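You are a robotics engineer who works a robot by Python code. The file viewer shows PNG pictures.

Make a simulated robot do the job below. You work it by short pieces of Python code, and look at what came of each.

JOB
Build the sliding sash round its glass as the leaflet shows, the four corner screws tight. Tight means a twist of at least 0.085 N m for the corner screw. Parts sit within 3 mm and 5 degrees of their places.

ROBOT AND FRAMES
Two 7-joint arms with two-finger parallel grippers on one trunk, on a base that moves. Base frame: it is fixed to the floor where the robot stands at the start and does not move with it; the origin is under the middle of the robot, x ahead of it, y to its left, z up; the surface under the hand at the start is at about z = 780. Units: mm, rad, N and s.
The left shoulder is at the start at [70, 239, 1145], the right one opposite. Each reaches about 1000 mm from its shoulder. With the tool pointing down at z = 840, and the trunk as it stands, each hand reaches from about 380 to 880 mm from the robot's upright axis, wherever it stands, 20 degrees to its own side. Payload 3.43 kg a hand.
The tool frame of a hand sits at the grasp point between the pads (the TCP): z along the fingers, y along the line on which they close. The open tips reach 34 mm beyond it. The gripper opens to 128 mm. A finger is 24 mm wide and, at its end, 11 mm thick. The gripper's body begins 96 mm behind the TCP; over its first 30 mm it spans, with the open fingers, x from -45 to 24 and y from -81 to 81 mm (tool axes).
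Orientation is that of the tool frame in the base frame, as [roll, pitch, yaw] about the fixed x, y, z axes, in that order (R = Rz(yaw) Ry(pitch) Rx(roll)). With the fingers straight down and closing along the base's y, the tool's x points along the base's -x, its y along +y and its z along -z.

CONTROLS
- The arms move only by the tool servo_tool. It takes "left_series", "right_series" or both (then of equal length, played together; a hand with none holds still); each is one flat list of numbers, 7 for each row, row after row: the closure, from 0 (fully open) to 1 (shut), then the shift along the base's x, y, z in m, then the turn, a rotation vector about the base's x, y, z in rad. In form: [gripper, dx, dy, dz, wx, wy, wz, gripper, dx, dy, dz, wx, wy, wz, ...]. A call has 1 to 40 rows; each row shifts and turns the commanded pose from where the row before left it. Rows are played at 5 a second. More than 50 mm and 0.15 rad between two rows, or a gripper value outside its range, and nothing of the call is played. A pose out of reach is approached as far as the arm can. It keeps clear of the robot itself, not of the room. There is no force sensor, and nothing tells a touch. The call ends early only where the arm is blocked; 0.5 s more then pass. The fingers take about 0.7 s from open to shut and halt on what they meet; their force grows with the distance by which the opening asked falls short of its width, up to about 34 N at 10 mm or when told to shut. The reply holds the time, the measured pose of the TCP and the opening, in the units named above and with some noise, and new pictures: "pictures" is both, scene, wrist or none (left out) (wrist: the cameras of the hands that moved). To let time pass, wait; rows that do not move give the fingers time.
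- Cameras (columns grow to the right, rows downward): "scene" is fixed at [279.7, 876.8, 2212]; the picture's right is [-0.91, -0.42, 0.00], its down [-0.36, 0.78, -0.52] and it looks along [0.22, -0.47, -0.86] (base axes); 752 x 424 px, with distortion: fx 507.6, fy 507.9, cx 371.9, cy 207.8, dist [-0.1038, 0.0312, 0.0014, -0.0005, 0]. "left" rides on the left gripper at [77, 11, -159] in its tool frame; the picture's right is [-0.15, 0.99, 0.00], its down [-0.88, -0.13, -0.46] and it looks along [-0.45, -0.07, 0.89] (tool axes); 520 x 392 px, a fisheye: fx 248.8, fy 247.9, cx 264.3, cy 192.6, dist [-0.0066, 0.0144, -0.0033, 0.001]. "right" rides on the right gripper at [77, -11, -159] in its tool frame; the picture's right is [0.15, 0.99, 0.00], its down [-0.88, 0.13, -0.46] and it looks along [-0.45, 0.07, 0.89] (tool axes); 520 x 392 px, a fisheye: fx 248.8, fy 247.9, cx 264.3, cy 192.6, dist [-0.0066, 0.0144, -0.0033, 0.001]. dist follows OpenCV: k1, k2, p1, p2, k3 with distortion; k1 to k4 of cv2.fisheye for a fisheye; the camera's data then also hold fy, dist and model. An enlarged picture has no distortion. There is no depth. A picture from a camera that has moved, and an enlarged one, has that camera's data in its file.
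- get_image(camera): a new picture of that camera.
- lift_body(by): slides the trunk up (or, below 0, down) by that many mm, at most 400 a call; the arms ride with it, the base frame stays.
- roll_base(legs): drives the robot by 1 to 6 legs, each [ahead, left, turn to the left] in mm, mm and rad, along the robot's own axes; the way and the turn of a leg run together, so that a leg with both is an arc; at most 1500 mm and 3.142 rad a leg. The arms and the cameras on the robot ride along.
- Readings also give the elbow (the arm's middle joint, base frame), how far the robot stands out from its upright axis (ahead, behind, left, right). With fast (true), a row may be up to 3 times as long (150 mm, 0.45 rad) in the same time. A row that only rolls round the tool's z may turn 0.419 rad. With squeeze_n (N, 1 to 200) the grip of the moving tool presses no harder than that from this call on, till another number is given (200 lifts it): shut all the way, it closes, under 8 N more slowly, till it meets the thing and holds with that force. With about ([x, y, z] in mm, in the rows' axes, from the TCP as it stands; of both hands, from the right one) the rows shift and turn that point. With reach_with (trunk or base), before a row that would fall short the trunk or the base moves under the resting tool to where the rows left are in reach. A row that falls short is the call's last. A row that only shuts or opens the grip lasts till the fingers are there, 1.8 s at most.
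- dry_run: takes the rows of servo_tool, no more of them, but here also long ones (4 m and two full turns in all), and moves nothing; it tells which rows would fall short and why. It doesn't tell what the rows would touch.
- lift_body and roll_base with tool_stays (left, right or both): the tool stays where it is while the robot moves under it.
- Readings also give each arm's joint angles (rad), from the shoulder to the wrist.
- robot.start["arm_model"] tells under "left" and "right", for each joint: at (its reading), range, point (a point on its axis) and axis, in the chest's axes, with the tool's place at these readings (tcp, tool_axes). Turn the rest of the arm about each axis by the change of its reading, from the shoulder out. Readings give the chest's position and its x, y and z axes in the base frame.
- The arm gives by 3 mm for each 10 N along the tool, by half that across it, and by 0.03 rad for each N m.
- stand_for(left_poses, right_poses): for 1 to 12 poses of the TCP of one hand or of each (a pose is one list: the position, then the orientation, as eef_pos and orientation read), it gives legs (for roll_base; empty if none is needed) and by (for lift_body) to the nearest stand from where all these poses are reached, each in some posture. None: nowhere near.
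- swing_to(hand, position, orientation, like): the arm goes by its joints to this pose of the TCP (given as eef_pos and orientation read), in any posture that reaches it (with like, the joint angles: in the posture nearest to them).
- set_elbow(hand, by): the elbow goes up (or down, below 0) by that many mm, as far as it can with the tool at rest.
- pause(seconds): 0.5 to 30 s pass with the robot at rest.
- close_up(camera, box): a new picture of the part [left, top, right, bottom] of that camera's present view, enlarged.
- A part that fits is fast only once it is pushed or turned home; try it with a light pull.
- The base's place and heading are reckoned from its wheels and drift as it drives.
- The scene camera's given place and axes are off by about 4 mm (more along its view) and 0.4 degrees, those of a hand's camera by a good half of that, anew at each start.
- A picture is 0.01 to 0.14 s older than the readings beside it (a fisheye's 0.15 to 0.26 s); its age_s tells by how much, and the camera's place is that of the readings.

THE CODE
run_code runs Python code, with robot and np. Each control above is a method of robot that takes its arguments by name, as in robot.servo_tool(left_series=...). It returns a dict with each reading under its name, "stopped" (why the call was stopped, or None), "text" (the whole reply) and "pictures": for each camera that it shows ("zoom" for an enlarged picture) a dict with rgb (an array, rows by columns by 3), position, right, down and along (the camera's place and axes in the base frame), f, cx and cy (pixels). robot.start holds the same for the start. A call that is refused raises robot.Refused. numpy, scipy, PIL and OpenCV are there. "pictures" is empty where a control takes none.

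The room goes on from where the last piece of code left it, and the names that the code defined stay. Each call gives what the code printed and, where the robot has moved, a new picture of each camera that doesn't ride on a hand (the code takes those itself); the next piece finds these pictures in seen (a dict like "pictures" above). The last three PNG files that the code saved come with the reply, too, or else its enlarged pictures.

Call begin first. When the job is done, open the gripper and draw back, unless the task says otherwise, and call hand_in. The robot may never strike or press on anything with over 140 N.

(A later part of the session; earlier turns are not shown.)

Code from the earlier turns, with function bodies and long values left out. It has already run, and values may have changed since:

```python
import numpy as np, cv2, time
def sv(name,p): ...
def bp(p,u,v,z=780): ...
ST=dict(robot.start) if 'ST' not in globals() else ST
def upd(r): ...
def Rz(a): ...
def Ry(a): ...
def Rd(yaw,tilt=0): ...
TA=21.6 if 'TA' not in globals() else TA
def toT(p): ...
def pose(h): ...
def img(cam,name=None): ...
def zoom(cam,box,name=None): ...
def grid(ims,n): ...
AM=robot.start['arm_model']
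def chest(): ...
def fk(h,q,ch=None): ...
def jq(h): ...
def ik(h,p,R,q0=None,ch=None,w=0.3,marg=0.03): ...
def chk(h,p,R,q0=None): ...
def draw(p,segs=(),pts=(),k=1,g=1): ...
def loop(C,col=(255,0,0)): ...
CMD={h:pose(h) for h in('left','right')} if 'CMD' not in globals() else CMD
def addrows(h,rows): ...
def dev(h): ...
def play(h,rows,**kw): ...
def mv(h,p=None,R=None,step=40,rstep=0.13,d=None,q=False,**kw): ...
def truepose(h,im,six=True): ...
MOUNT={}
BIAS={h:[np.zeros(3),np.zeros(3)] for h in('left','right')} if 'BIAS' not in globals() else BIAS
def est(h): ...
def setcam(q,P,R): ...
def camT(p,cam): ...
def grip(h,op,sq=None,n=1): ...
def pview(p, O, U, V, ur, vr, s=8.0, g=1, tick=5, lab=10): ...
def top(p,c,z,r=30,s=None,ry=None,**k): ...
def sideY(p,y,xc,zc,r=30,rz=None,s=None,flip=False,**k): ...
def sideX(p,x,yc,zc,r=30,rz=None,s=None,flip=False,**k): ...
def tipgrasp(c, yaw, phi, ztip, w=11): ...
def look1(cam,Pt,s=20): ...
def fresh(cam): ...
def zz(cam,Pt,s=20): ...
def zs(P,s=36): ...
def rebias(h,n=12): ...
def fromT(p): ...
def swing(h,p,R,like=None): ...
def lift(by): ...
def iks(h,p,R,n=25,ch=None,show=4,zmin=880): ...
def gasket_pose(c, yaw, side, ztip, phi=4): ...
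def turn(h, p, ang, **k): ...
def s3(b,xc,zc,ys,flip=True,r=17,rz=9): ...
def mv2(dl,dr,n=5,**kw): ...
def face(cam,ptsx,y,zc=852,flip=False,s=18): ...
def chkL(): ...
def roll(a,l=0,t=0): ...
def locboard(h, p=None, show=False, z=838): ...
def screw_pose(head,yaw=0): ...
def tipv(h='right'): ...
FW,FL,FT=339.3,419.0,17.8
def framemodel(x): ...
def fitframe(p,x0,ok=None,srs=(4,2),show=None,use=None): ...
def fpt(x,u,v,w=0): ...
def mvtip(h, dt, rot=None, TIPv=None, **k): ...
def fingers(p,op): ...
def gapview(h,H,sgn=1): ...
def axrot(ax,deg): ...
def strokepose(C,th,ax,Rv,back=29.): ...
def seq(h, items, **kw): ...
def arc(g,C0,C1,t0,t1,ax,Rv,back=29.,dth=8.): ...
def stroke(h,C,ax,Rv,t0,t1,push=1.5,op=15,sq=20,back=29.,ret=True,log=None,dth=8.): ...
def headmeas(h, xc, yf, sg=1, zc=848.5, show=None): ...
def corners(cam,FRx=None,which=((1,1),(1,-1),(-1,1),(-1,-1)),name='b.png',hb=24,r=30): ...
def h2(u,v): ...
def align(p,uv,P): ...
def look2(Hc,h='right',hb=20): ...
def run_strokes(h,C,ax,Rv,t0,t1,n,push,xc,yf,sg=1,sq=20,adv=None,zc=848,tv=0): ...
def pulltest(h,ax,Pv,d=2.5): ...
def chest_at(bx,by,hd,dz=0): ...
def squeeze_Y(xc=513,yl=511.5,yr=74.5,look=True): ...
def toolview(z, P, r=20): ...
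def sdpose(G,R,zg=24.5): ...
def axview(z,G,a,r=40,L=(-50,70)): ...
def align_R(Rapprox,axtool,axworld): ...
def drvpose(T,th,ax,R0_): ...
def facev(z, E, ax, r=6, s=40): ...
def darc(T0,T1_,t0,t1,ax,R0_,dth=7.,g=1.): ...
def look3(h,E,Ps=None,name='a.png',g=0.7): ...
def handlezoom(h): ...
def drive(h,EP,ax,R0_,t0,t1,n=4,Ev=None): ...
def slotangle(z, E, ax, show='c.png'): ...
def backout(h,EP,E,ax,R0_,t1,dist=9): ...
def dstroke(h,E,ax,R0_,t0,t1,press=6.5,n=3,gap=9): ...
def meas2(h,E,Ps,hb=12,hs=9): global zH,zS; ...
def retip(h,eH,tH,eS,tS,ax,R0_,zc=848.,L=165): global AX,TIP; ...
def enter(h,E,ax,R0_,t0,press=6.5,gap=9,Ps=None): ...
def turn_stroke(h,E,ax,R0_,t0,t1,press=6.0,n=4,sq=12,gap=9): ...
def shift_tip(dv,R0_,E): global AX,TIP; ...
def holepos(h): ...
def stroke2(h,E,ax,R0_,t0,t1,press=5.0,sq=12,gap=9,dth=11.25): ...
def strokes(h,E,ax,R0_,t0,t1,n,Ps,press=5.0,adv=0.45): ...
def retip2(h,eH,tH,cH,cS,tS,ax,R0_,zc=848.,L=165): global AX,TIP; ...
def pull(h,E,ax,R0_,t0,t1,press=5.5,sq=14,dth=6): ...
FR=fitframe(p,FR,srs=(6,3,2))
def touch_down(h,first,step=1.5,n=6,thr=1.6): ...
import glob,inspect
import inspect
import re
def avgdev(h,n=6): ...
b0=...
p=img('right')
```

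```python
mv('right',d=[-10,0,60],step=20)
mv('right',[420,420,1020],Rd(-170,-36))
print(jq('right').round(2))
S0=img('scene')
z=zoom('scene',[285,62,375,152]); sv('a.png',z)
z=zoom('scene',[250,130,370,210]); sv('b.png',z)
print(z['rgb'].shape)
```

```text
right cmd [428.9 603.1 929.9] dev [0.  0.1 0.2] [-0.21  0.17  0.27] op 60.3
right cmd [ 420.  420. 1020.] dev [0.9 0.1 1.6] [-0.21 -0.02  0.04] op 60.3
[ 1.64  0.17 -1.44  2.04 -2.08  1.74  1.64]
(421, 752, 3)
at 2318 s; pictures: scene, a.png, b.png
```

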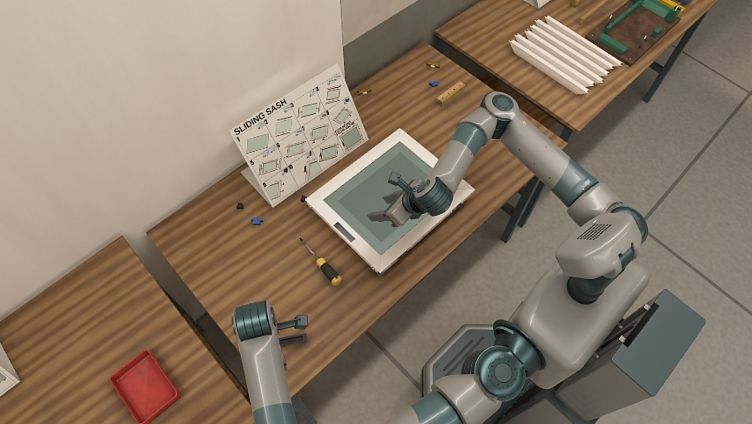

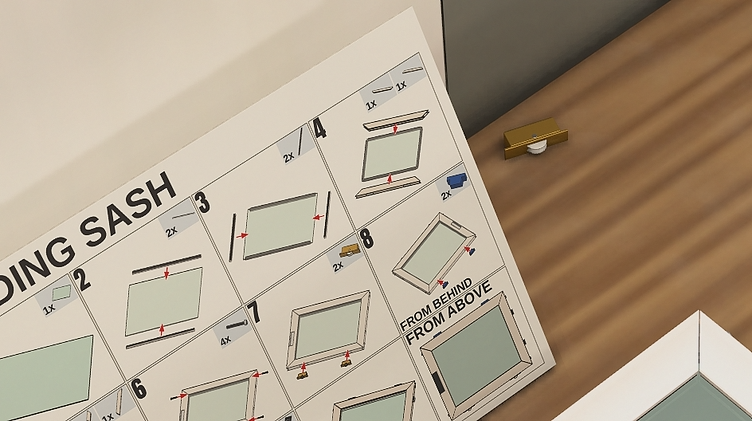

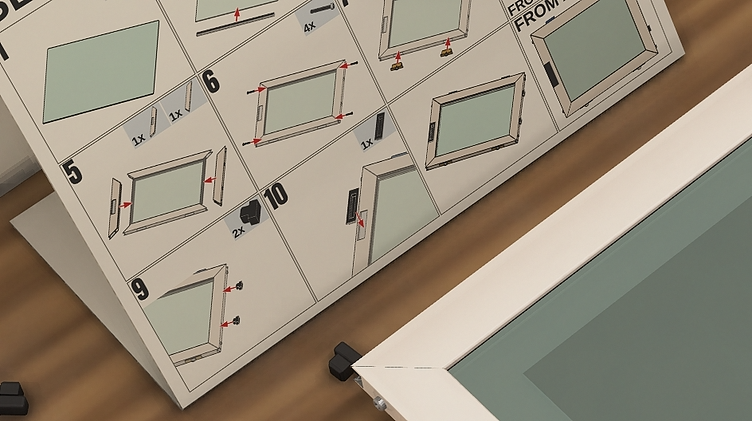

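```python
S0=img('scene')
ims=[]
for (u,v) in [(362,92),(433,67),(434,84),(257,221),(240,206),(304,199)]:
    z=zoom('scene',[u-12,v-7,u+12,v+7]); ims.append(z)
    print((u,v),bp(S0,u,v,783).round(0))
sv('a.png',grid(ims[:4],2)); sv('b.png',grid(ims[4:],2))
```

```text
(362, 92) [964.  -3. 783.]
(433, 67) [ 871. -303.  783.]
(434, 84) [ 804. -236.  783.]
(257, 221) [783. 632. 783.]
(240, 206) [868. 639. 783.]
(304, 199) [742. 467. 783.]
at 2318 s; pictures: a.png, b.png
```

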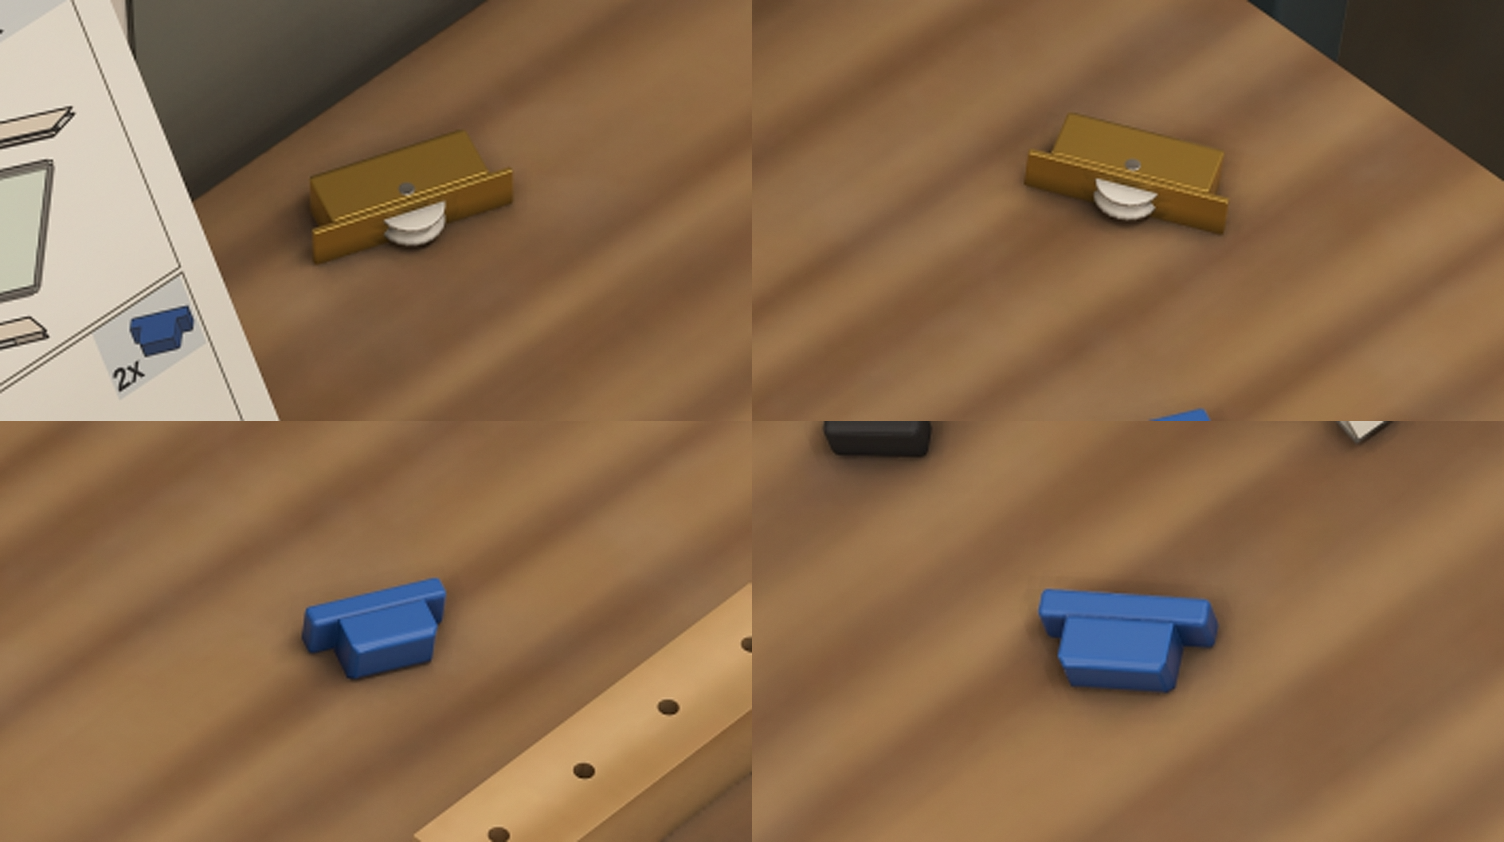

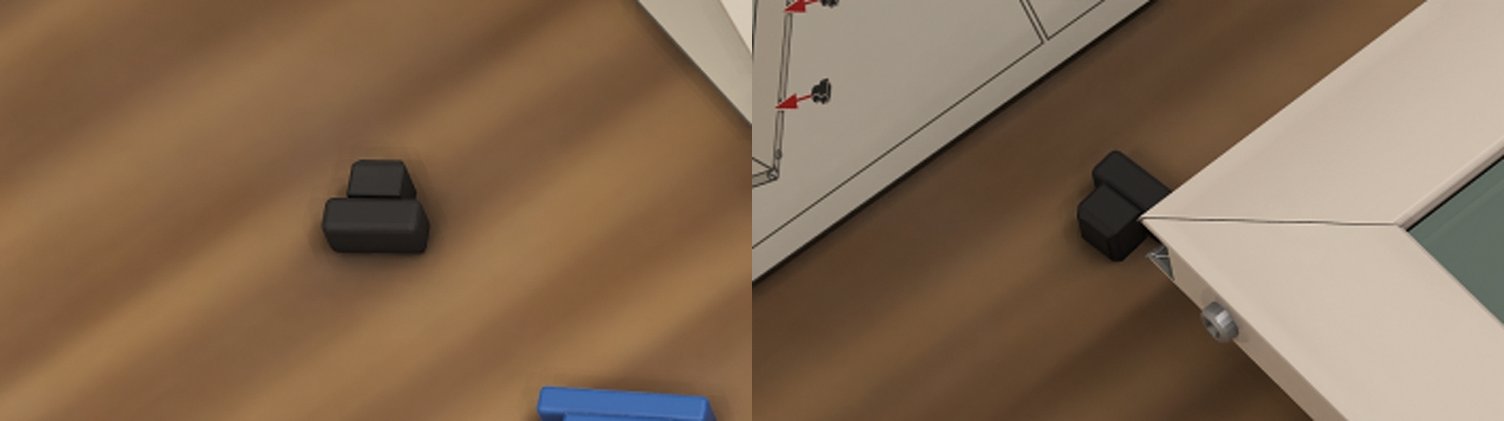

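```python
r=upd(robot.pause(seconds=0.5)); print(r['text'])
import dis
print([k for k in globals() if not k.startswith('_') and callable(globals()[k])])
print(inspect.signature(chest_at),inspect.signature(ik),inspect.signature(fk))
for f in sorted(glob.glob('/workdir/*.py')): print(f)
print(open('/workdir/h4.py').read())
```

```text
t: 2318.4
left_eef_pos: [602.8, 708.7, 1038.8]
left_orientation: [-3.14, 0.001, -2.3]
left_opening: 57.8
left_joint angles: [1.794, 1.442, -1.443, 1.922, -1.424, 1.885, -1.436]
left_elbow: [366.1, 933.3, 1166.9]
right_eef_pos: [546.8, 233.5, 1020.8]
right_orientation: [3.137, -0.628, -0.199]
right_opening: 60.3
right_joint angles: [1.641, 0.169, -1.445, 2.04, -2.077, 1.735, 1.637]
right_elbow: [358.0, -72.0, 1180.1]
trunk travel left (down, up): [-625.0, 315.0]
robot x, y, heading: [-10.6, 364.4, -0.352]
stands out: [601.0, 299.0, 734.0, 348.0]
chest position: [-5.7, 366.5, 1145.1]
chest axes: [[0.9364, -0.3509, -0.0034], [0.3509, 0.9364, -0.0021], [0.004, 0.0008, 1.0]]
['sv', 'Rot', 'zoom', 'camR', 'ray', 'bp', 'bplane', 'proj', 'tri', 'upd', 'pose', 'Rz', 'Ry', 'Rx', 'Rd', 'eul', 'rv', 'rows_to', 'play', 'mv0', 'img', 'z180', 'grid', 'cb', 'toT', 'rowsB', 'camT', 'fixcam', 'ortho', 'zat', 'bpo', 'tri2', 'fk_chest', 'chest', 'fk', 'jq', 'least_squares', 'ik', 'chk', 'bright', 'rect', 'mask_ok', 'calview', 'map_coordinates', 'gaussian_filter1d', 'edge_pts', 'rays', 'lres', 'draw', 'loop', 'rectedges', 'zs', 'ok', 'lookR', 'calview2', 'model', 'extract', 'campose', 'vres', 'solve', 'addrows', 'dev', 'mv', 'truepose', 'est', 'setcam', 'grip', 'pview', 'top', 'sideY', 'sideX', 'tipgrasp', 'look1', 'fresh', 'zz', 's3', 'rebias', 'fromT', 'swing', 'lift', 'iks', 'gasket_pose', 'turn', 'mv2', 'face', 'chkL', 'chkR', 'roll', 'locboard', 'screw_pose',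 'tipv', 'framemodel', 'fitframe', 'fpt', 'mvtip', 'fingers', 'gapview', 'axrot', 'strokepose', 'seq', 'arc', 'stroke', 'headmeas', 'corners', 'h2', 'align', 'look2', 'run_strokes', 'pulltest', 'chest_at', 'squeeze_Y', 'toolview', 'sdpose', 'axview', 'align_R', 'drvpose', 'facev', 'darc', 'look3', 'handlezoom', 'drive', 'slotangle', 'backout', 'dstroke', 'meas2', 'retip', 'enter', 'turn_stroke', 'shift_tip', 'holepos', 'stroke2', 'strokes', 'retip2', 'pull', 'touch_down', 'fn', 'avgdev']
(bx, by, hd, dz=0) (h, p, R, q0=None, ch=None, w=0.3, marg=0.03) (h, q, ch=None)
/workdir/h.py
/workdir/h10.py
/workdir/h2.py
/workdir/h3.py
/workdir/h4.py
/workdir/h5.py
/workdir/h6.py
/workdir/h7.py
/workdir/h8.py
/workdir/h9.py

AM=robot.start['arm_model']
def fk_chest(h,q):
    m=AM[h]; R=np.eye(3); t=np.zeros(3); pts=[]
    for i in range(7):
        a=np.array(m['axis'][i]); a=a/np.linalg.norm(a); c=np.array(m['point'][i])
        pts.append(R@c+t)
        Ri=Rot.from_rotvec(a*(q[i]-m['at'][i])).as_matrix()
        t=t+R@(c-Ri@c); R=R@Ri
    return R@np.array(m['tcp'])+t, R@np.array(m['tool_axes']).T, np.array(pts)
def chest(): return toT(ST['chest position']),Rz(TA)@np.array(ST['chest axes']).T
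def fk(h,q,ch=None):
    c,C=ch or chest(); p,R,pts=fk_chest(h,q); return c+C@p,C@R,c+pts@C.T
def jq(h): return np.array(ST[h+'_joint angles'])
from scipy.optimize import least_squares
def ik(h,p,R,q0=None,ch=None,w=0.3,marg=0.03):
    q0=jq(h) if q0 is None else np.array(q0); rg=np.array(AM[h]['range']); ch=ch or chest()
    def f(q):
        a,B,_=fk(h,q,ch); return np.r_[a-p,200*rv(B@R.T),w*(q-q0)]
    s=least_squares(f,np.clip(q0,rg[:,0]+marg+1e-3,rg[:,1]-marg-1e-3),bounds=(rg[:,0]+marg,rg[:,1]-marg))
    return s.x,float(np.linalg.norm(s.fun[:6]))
at 2318 s; pictures: scene
```

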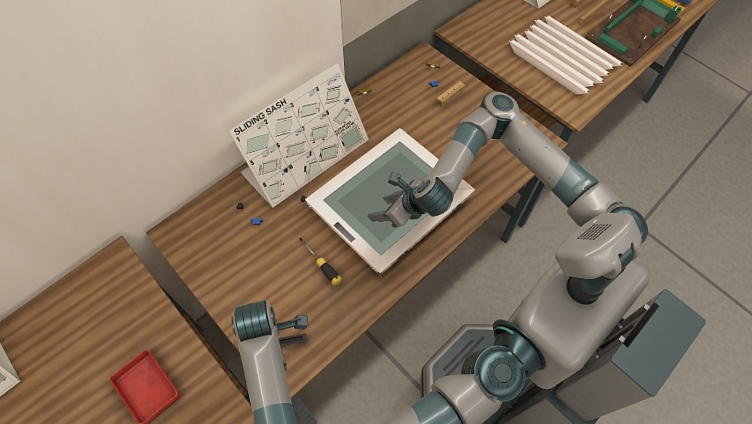

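```python
S0=img('scene')
sv('a.png',zoom('scene',[400,180,752,424]))
for uv in [(504,240),(521,226),(535,203)]: print(uv,bp(S0,*uv,0).round(0))
for uv in [(424,392),(432,350),(465,325),(490,325)]: print(uv,bp(S0,*uv,250).round(0))
qn=[1.0,0.9,-1.3,1.2,-1.0,1.2,1.0]
def best_ik(h,p,R,ch,q0=None,n=6):
    rg=np.array(AM[h]['range']); b=None; rs=np.random.RandomState(0)
    for i in range(n):
        q=q0 if (i==0 and q0 is not None) else rs.uniform(rg[:,0],rg[:,1])
        q,e=ik(h,np.array(p,float),R,q,ch,w=0.05)
        if b is None or e<b[1]-0.3: b=(q,e)
    return b
print(np.array(AM['right']['range']).round(2))
for b in [(20,250,0),(40,250,0),(20,200,20),(0,170,35),(20,150,0)]:
    ch=chest_at(*b)
    for nm,P,yaw in (('A',[930,15,815],-22),('B',[843,-280,815],-58),('G',[773,-208,815],-20)):
        print(b,nm,[round(best_ik('right',P,Rd(yaw,t),ch,jq('right'),3)[1],1) for t in (0,10,15)])
```

```text
(504, 240) [ 321. -344.    0.]
(521, 226) [ 311. -469.    0.]
(535, 203) [ 345. -631.    0.]
(424, 392) [ 77. 517. 250.]
(432, 350) [166. 379. 250.]
(465, 325) [143. 211. 250.]
(490, 325) [ 73. 138. 250.]
[[-1.15  2.97]
 [-0.4   2.57]
 [-2.57  2.57]
 [ 0.03  2.51]
 [-2.86  2.86]
 [-2.01  2.01]
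 [-3.    3.  ]]
(20, 250, 0) A [52.6, 28.8, 17.1]
(20, 250, 0) B [31.6, 11.0, 1.1]
(20, 250, 0) G [0.0, 0.0, 0.0]
(40, 250, 0) A [39.4, 15.4, 3.7]
(40, 250, 0) B [19.4, 0.0, 0.0]
(40, 250, 0) G [0.0, 0.0, 0.0]
(20, 200, 20) A [2.6, 0.0, 0.0]
(20, 200, 20) B [0.0, 0.0, 0.0]
(20, 200, 20) G [0.0, 0.0, 0.0]
(0, 170, 35) A [0.0, 0.0, 0.0]
(0, 170, 35) B [0.0, 0.0, 0.0]
(0, 170, 35) G [0.0, 0.0, 0.0]
(20, 150, 0) A [56.6, 34.2, 23.4]
(20, 150, 0) B [11.7, 0.0, 0.0]
(20, 150, 0) G [0.0, 0.0, 0.0]
at 2318 s; pictures: a.png
```

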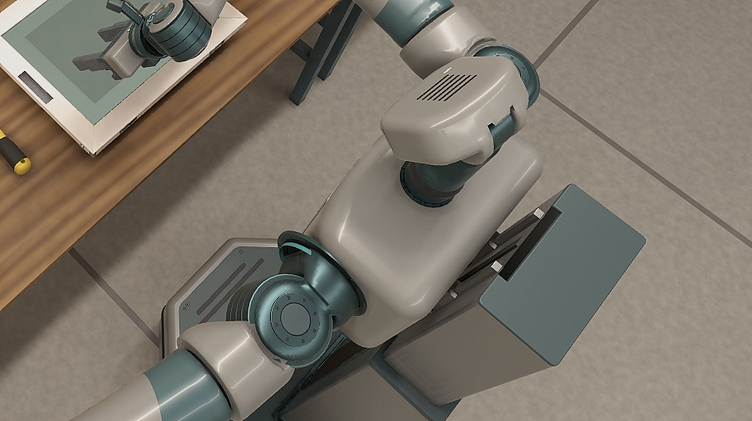

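```python
mv('right',[420,250,1040],Rd(-130,0))
mv('right',[350,-150,1040],Rd(-58,0))
print(jq('right').round(2))
def basepose():
    b=ST['robot x, y, heading']; return toT([b[0],b[1],0])[:2],np.degrees(b[2])+TA
def goto(x,y,hd):
    p,h=basepose(); d=Rz(-h)@np.array([x-p[0],y-p[1],0]); legs=[]
    if np.hypot(d[0],d[1])>3: legs.append([float(d[0]),float(d[1]),0.])
    if abs(hd-h)>0.7: legs.append([0.,0.,float(np.radians(hd-h))])
    r=upd(robot.roll_base(legs=legs))
    for hh in('left','right'): CMD[hh]=pose(hh)
    print(basepose(),r.get('stopped'),CMD['left'][0].round(),CMD['right'][0].round())
print(basepose())
goto(0,170,35)
```

```text
right cmd [ 420.  250. 1040.] dev [-0.3 -1.   0.8] [0.24 0.29 0.13] op 60.3
right cmd [ 350. -150. 1040.] dev [ 0.9 -1.1  0.7] [0.13 0.12 0.15] op 60.3
[ 1.66  1.33 -1.3   1.9  -1.43  1.89 -1.52]
(array([-144.   ,  334.908]), np.float64(1.4318856113950247))
(array([  0.621, 171.47 ]), np.float64(35.522874421679006)) None [  56.  871. 1040.] [ 682.   51. 1040.]
at 2328 s; pictures: scene
```

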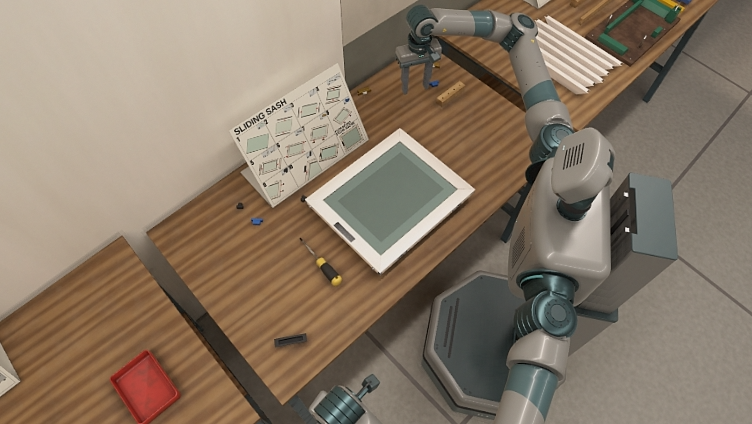

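```python
grip('right',80)
mv('right',[880,10,900],Rd(-22,10))
robot.pause(seconds=0.5)
p=img('right'); sv('a.png',draw(p,k=2)); sv('b.png',top(p,[935,5],790,r=60,s=5))
```

```text
right opening 80.2
right cmd [880.  10. 900.] dev [-0.4 -0.3 -0.8] [0.   0.09 0.02] op 80.2
at 2331 s; pictures: scene, a.png, b.png
```

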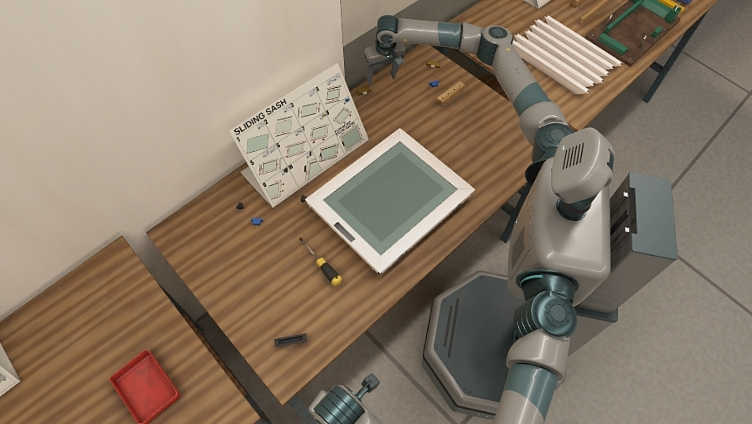

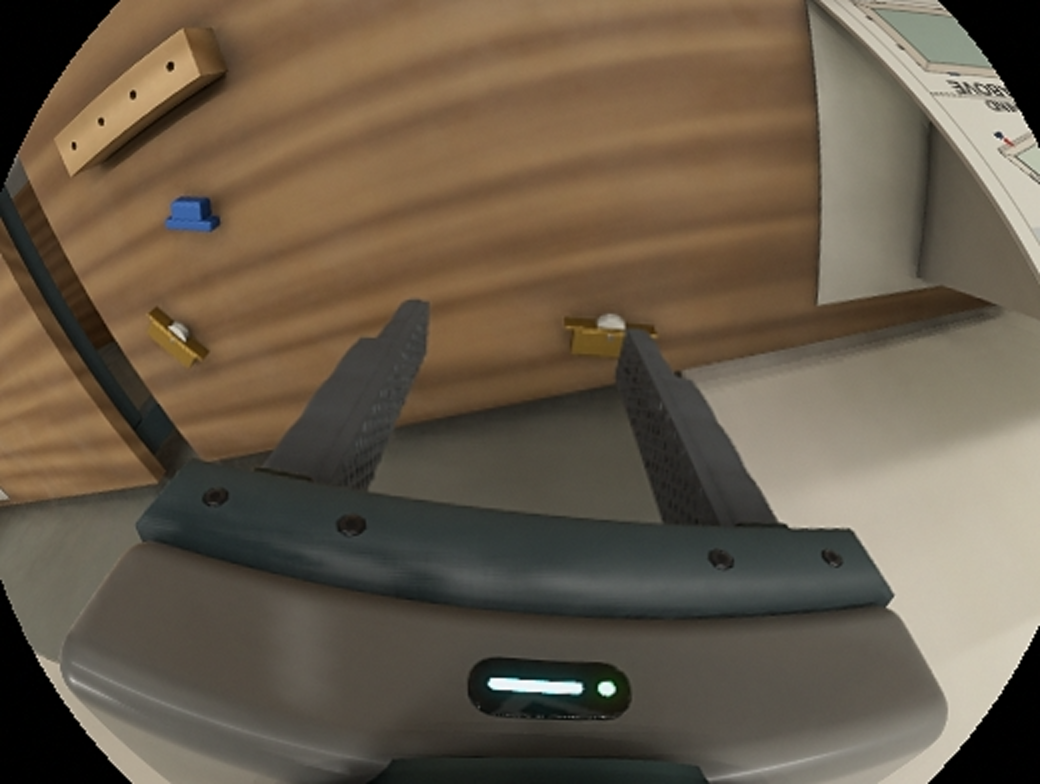

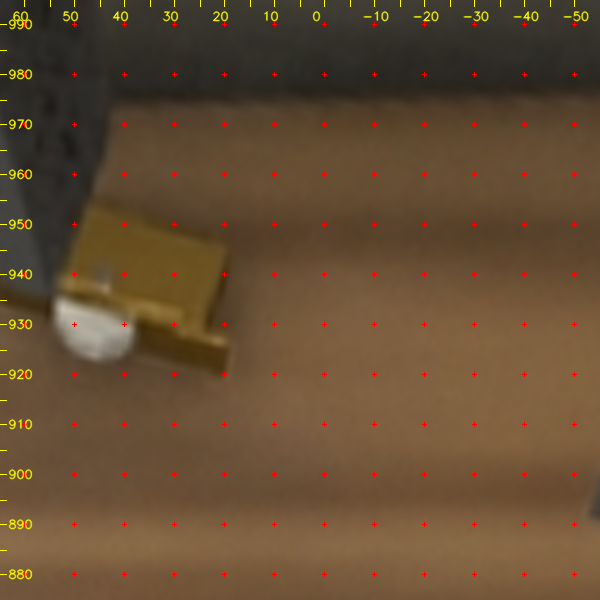

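```python
def tcp_for(tip,R): return np.array(tip,float)-R@np.array([0,0,34.3])
def ftop(p,O,yaw,z,r=36,rf=(-16,30),s=12,**k):
    # plan view in the part's axes: right = -lateral, up = forward
    Q=Rz(yaw); return pview(p,[O[0],O[1],z],Q[:,1],Q[:,0],(r,-r),rf,s,**k)
R=Rd(-19,10); f=Rz(-19)[:,0]
mv('right',tcp_for(np.array([933,45,815])-8*f,R),R)
rebias('right')
z1=zz('right',[938,43,788],38); sv('a.png',z1); 
sv('b.png',grid([ftop(z1,[933,45],-19,793),ftop(z1,[933,45],-19,779)],1))
print(z1['position'],z1['f'])
```

```text
right cmd [919.8  49.5 848.8] dev [ 0.5 -0.3  1.2] [-0.2   0.04 -0.32] op 80.2
rebias right [-0.137 -0.159  0.75 ] [-0.185  0.044  0.171] 12
[818.827  73.983 990.341] 1648.5
at 2332 s; pictures: scene, a.png, b.png
```

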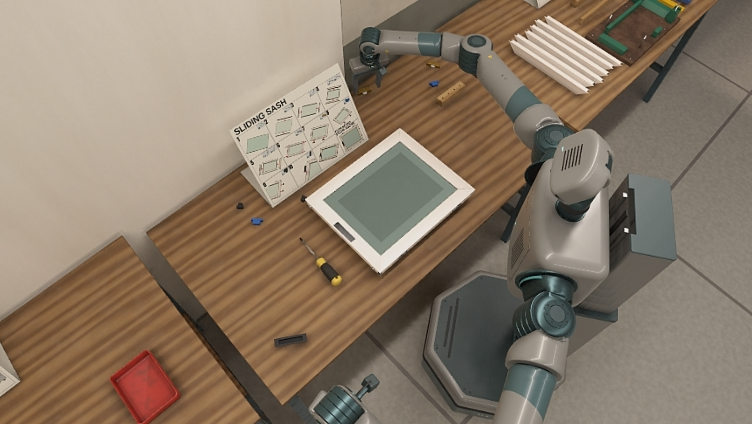

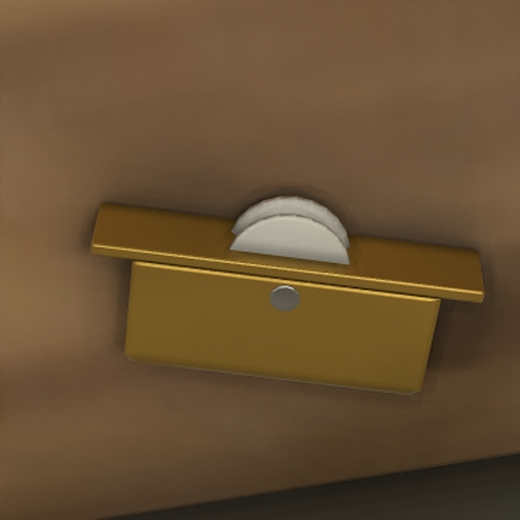

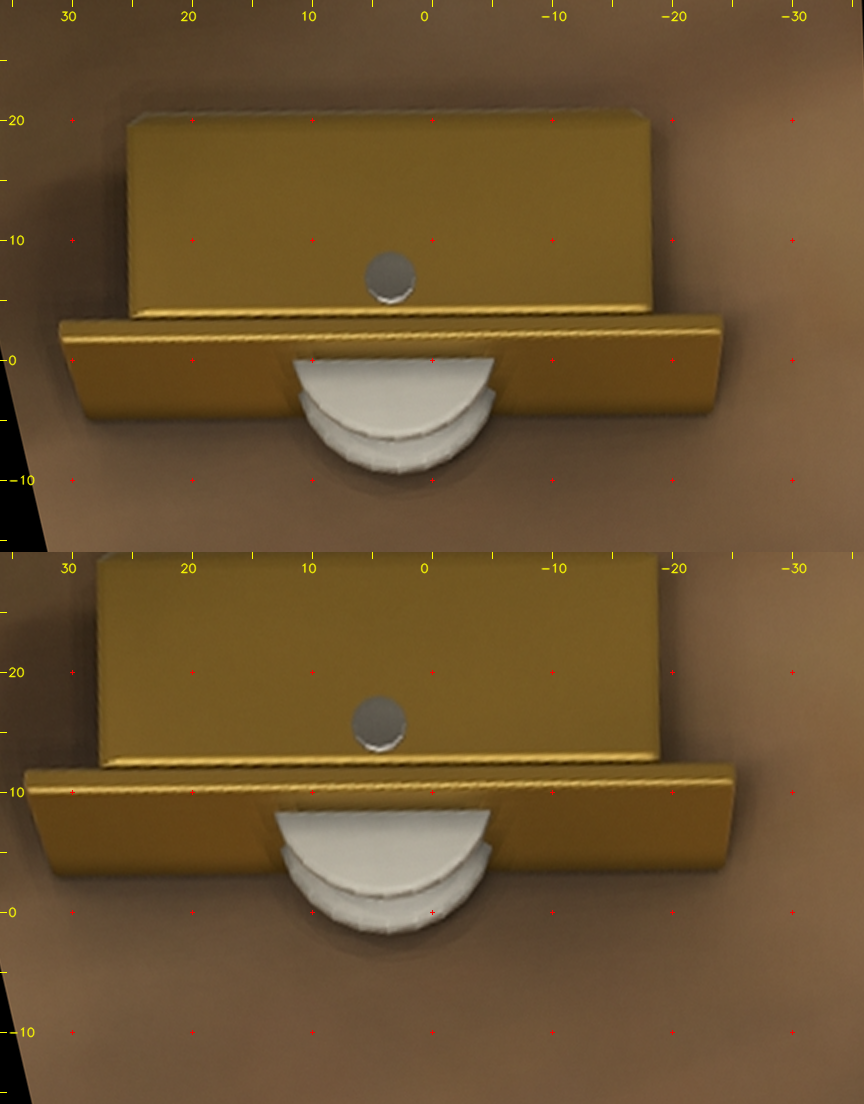

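```python
Q=Rz(-19); F=np.array([933,45,0])+Q@[4.3,3.5,0]; yaw=-18.4; print(F)
R=Rd(yaw,5); f=Rz(yaw)[:,0]
tip=F-7*f; tip[2]=800
grip('right',70)
mv('right',tcp_for(tip,R)-BIAS['right'][0],R,step=10)
tip[2]=783.5
mv('right',tcp_for(tip,R)-BIAS['right'][0],R,step=5)
robot.pause(seconds=0.5); rebias('right')
z1=zz('right',[F[0],F[1],788],48); sv('a.png',z1); 
sv('b.png',ftop(z1,F,yaw,785,r=46,rf=(-25,25),s=10))
```

```text
[938.205  46.909   0.   ]
right opening 71.0
right cmd [928.7  50.1 834.2] dev [ 0.6 -0.   0. ] [ 0.34  0.2  -0.41] op 71.0
right cmd [928.7  50.1 817.7] dev [0.5 1.3 0.8] [ 0.34  0.2  -0.41] op 71.0
rebias right [0.619 1.321 0.031] [ 0.345  0.202 -0.405] 3
at 2336 s; pictures: scene, a.png, b.png
```

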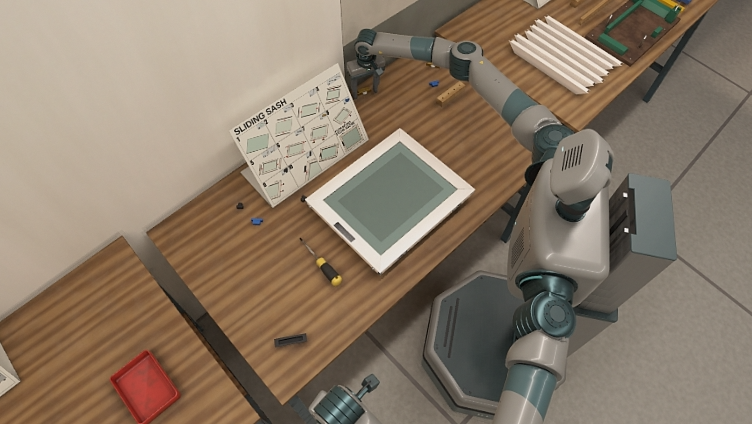

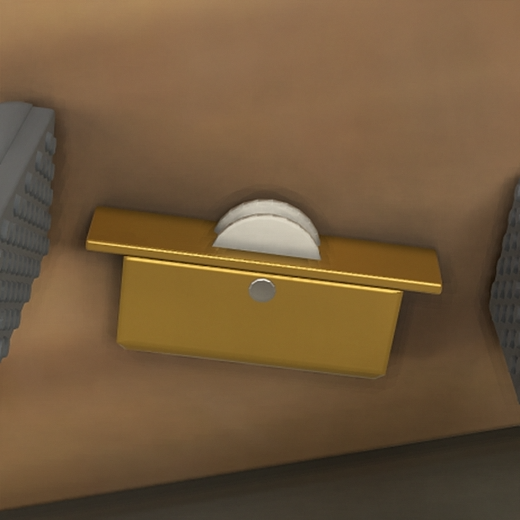

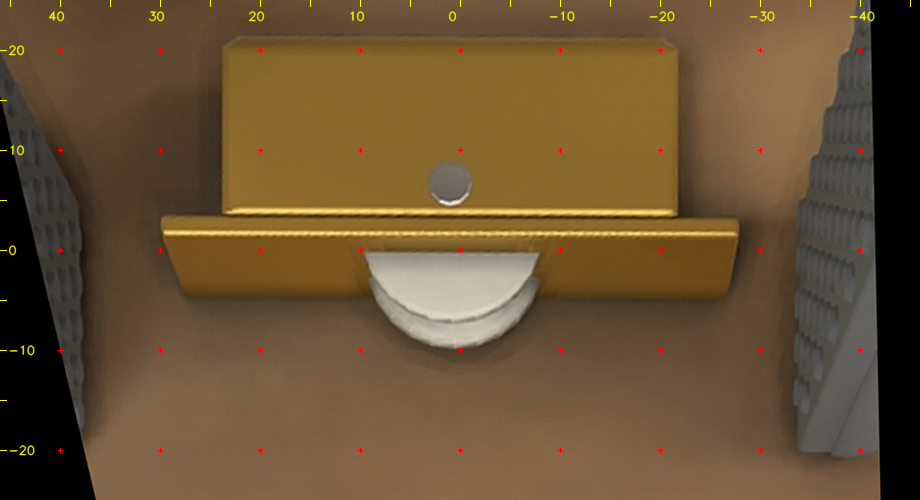

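```python
l=Rz(yaw)[:,1]
mv('right',d=-1.5*l+[0,0,-1.2])
grip('right',0,sq=20)
robot.pause(seconds=0.5)
z1=zz('right',[F[0],F[1],788],48)
mv('right',d=[0,0,25],step=8); robot.pause(seconds=0.5)
z2=zz('right',[F[0],F[1],813],48); sv('a.png',grid([z1,z2],2))
```

```text
right cmd [928.9  50.  816.5] dev [-0.6 -0.2  1. ] [-0.  0.  0.] op 71.0
right opening 55.2
right cmd [928.9  50.  841.5] dev [ 0.2 -0.3  0.3] [-0.21  0.25  0.03] op 55.2
at 2340 s; pictures: scene, a.png
```

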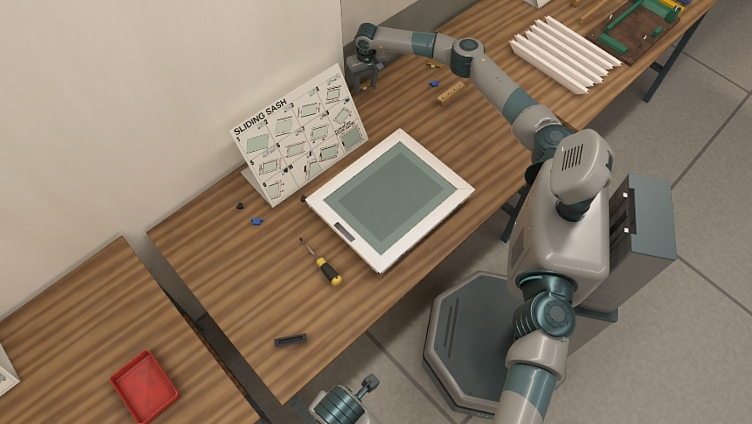

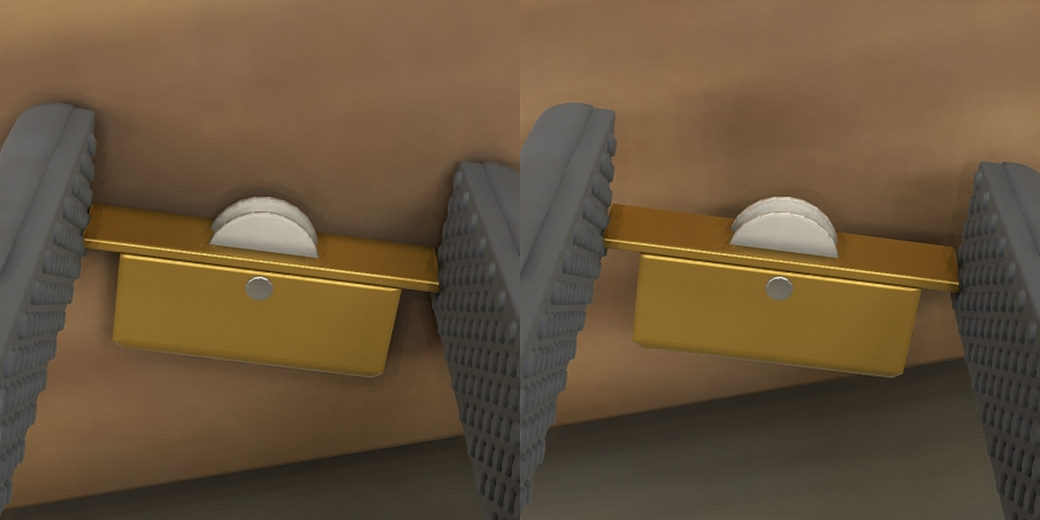

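```python
P,R=est('right'); O=F+0.3*Rz(yaw)[:,0]; O[2]=785+25
PT=(R.T@(O-P),R.T@Rz(yaw)); print(PT[0])
def partpose(h):
    P,R=est(h); return P+R@PT[0],R@PT[1]
def tool_for(O,Q):
    R=Q@PT[1].T; return np.array(O,float)-R@PT[0],R
mv('right',[860,30,920],step=30)
mv('right',[560,150,1000],Rd(20,5))
goto(0,170,0.5)
goto(-144,300,0.5)
print(jq('right').round(2),jq('left').round(2))
```

```text
[-7.407  0.212 32.379]
right cmd [860.  30. 920.] dev [ 0.1 -0.9 -0.8] [-0.27 -0.27 -0.01] op 55.2
right cmd [ 560.  150. 1000.] dev [-1.3 -1.8 -0.5] [ 0.01 -0.29  0.13] op 55.2
(array([ -1.767, 173.428]), np.float64(0.05678690308104706)) None [ 451.  709. 1040.] [ 441. -172. 1000.]
(array([-144.292,  299.516]), np.float64(0.457857359672623)) None [ 307.  837. 1039.] [ 300.  -43. 1001.]
[ 1.62  1.19 -1.32  2.33 -1.45  1.76 -1.74] [ 1.76  1.44 -1.4   1.92 -1.43  1.89 -1.44]
at 2348 s; pictures: scene
```

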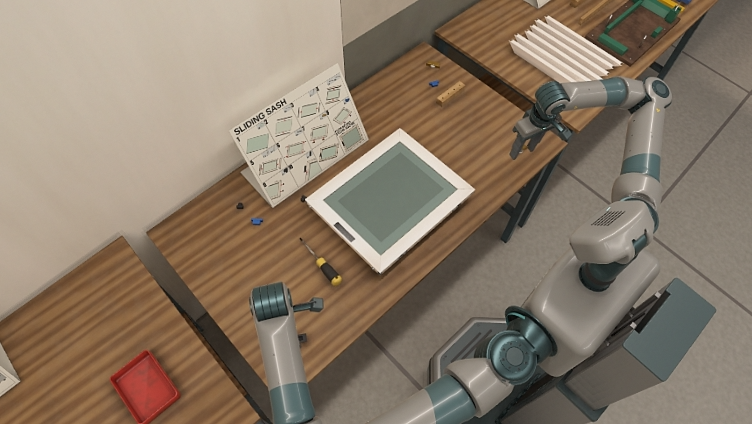

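```python
mv('right',[500,290,1070],Rd(0,5))
robot.pause(seconds=0.5); rebias('right')
p=img('right'); sv('a.png',draw(p,loop(framemodel(FR)[0])+loop(framemodel(FR)[1]),k=2))
FR=fitframe(p,FR,srs=(14,6,3,2),show='b.png')
```

```text
right cmd [ 500.  290. 1070.] dev [-0.9 -1.9 -2.2] [-0.03  0.42 -0.15] op 55.2
rebias right [-0.716 -0.6   -0.1  ] [-0.044  0.009 -0.002] 6
frame [508.4  308.17   1.34 857.91] [(1, 0, 16), (1, 1, 25), (1, 2, 18), (1, 3, 18)] 0.38
at 2352 s; pictures: scene, a.png, b.png
```

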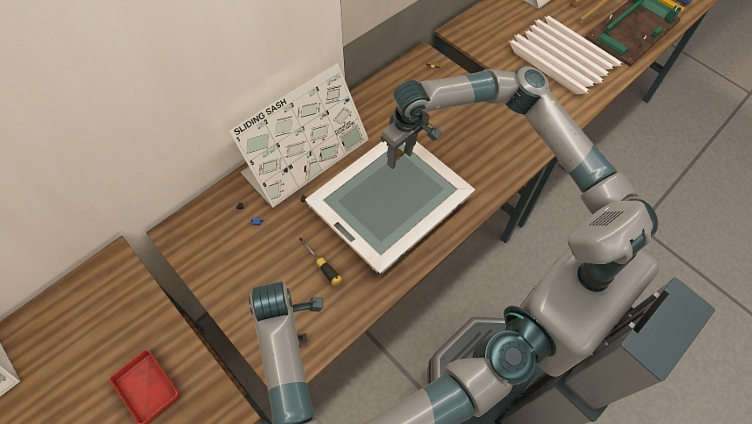

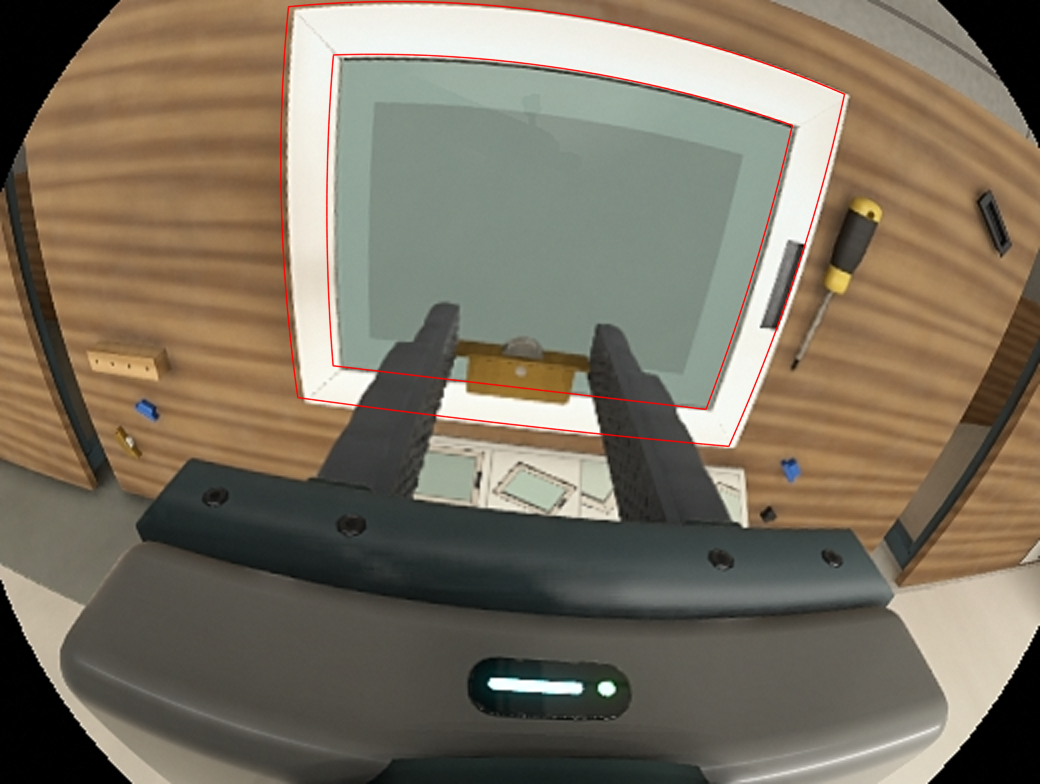

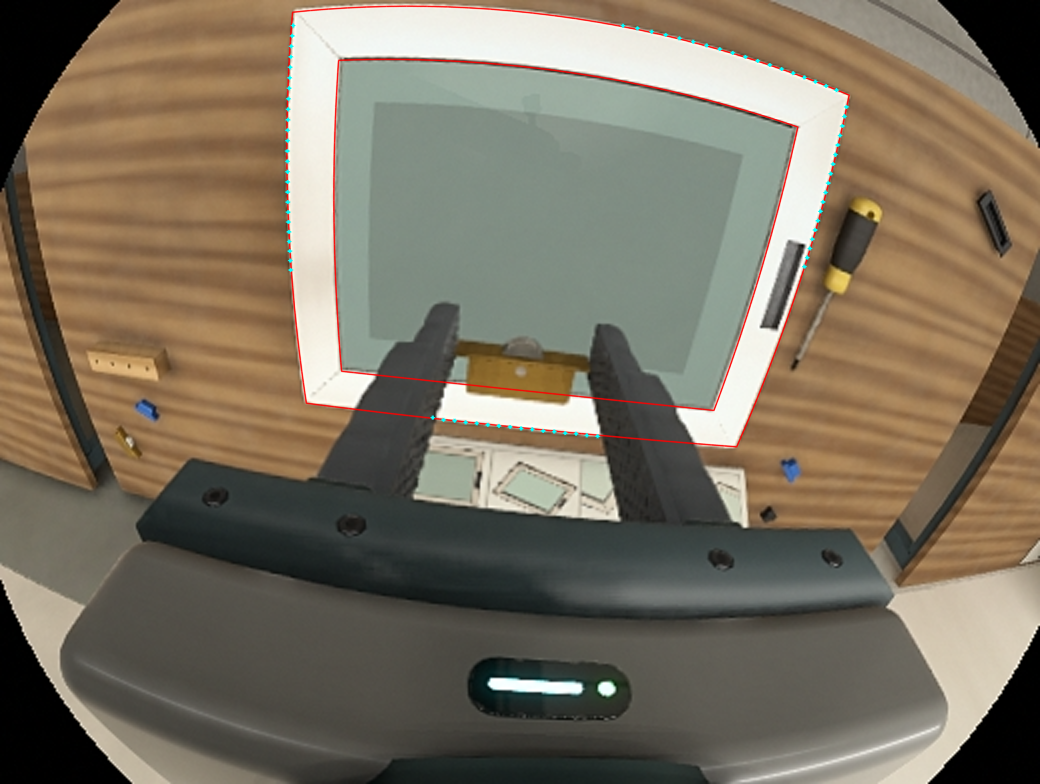

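```python
Qf=Rz(FR[2])
p1,R1=tool_for(fpt(FR,-FW/2-45,-110,60),Qf); chk('right',p1,R1)
mv('right',p1,R1)
p1,R1=tool_for(fpt(FR,-FW/2-45,-110,5),Qf); mv('right',p1,R1,step=20)
robot.pause(seconds=0.5); rebias('right')
p=img('right'); sv('a.png',draw(p,loop(framemodel(FR)[0]),k=2))
def nearface(p,v0,r=40,s=10,u=-FW/2,wr=(-14,14),**k):
    Q=Rz(FR[2]); return pview(p,fpt(FR,u,0,0),Q[:,1],[0,0,1],(v0+r,v0-r),wr,s,**k)
sv('b.png',nearface(p,-60,r=150,s=4,tick=10,lab=20))
```

```text
[ 1.586  0.57  -1.479  2.343 -1.57   1.646 -1.385] err 0.0 elbow [ 305. -143. 1153.] wrist [ 268.  192. 1176.]
right cmd [286.4 192.8 940.7] dev [ 1.8 -1.8 -2.4] [ 0.27  0.22 -0.17] op 55.2
right cmd [286.4 192.8 885.7] dev [ 0.5 -1.  -0.6] [ 0.27  0.16 -0.17] op 55.2
rebias right [ 1.154 -1.365 -1.499] [ 0.269  0.19  -0.168] 2
at 2355 s; pictures: scene, a.png, b.png
```

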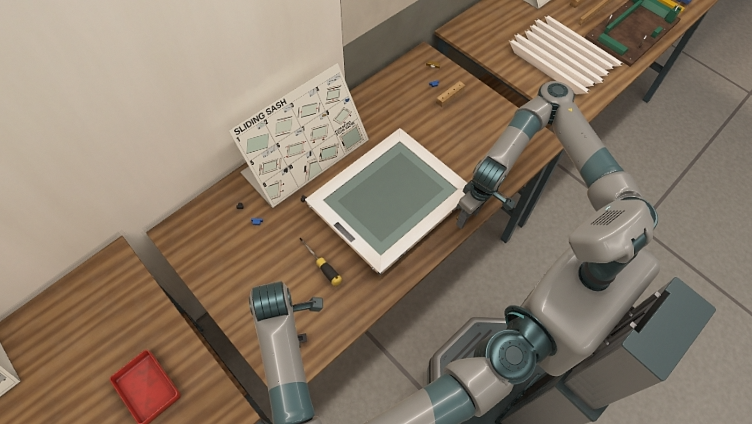

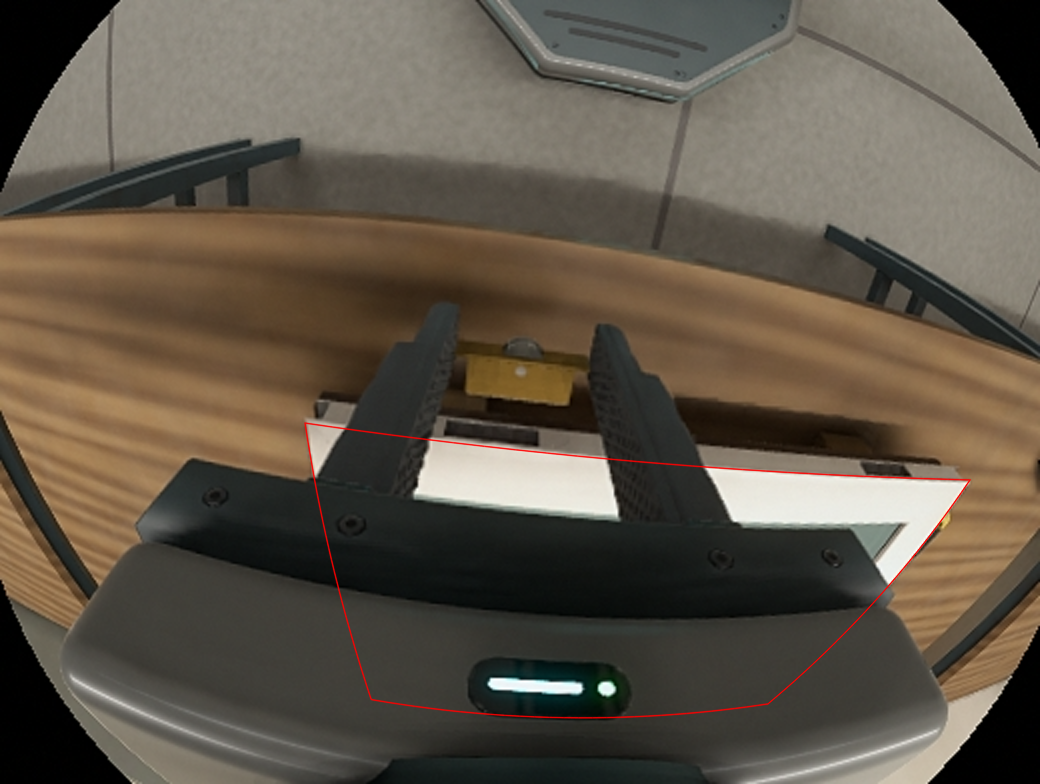

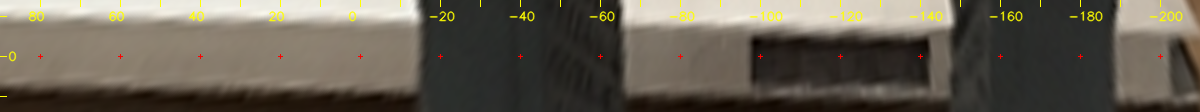

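```python
p1,R1=tool_for(fpt(FR,-FW/2-26,-120,0),Qf); mv('right',p1,R1,step=10)
robot.pause(seconds=0.5); rebias('right')
z1=zz('right',fpt(FR,-FW/2-8,-120,0),40); sv('a.png',z1)
def Rxz(x,z):
    z=np.array(z,float); z/=np.linalg.norm(z); x=np.array(x,float); x-=z*(x@z); x/=np.linalg.norm(x); return np.c_[x,np.cross(z,x),z]
def campose_for(h,C,R): return np.array(C,float)-R@MOUNT[h][0],R
for az,pit in ((-75,0),(-75,10),(-65,10)):
  for sg in (1,-1):
    z=Rz(az)@Ry(pit)@np.array([1,0,0.]); x=sg*Rz(az)[:,1]
    p2,R2=campose_for('left',[245,460,858],Rxz(x,z)); q,e=best_ik('left',p2,R2,chest(),jq('left'),5)
    print(az,pit,sg,p2.round(),q.round(2),round(e,1),fk('left',q)[2][[3,5]].round())
```

```text
right cmd [305.7 183.2 880.7] dev [-1.8  1.1  0.9] [-0.31 -0.13 -0.1 ] op 55.2
rebias right [-1.768  1.093  0.901] [-0.308 -0.134 -0.1  ] 1
-75 0 1 [212. 284. 849.] [ 0.43  0.84 -1.29  2.32 -0.49 -0.05 -0.46] 0.0 [[ 60. 838. 868.]
 [151. 512. 849.]]
-75 0 -1 [361. 324. 867.] [ 0.3   0.64 -0.67  2.02 -1.26  0.54 -2.69] 0.0 [[ 55. 780. 815.]
 [300. 552. 867.]]
-75 10 1 [211. 288. 822.] [ 0.68  0.87 -1.58  2.35 -0.42 -0.23 -0.45] 0.0 [[114. 845. 911.]
 [151. 513. 862.]]
-75 10 -1 [361. 325. 838.] [ 0.54  0.79 -1.01  2.05 -1.4   0.37 -2.46] 0.0 [[104. 825. 879.]
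 [301. 550. 880.]]
-65 10 1 [242. 285. 822.] [ 0.58  0.82 -1.48  2.36 -0.44 -0.41 -0.46] 0.0 [[101. 831. 883.]
 [143. 496. 862.]]
-65 10 -1 [382. 347. 838.] [ 0.61  0.86 -1.14  2.09 -2.01  0.16 -1.82] 0.0 [[108. 845. 906.]
 [284. 558. 880.]]
at 2357 s; pictures: scene, a.png
```

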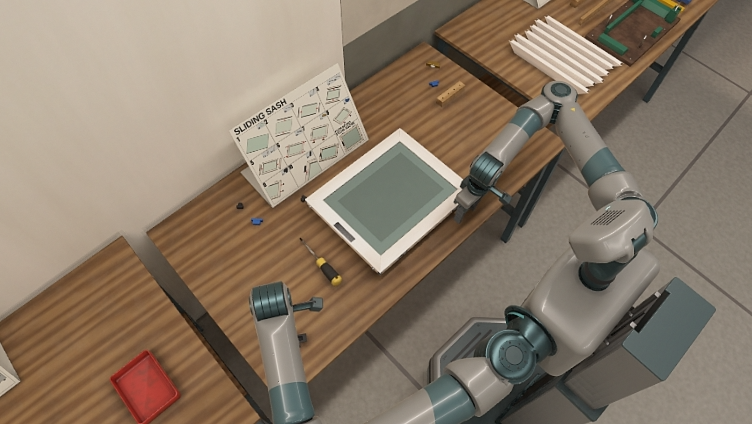

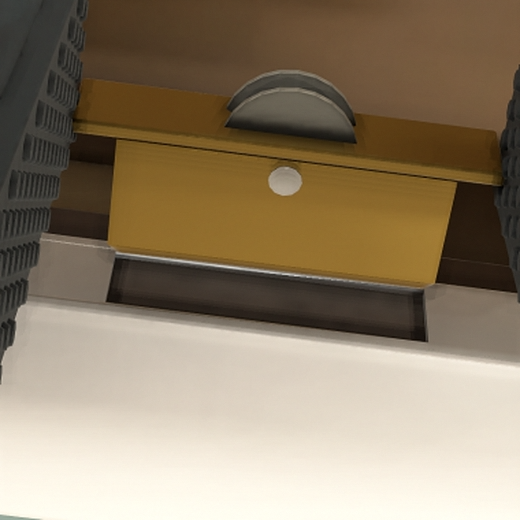

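```python
z=Rz(-75)[:,0]; RS=Rxz(Rz(-75)[:,1],z)
pS,_=campose_for('left',[245,460,858],RS)
qS=np.array([0.43,0.84,-1.29,2.32,-0.49,-0.05,-0.46])
pm=pS+[0,200,70]
qm,e=ik('left',pm,RS,qS); print(qm.round(2),e)
q0=jq('left')
for t in np.linspace(0,1,6):
    a,B,pts=fk('left',q0+(qm-q0)*t); print(a.round(),pts[3].round(),pts[5].round(),B[:,2].round(2))
```

```text
[ 0.18  1.4  -0.91  2.35  0.16  0.47 -0.87] 0.0015180364555249673
[ 304.  836. 1041.] [   8.  960. 1166.] [ 303.  836. 1277.] [ 0.01  0.   -1.  ]
[278. 715. 974.] [  13.  960. 1142.] [ 312.  808. 1189.] [-0.14 -0.39 -0.91]
[235. 609. 953.] [  11.  959. 1116.] [ 298.  781. 1103.] [-0.27 -0.73 -0.63]
[210. 535. 962.] [   2.  959. 1092.] [ 264.  756. 1026.] [-0.23 -0.93 -0.28]
[210. 497. 960.] [ -15.  958. 1070.] [213. 733. 964.] [-0.01 -1.   -0.02]
[212. 484. 919.] [ -39.  958. 1054.] [151. 712. 919.] [ 0.26 -0.97 -0.  ]
at 2357 s; pictures: none, as the robot has not moved
```

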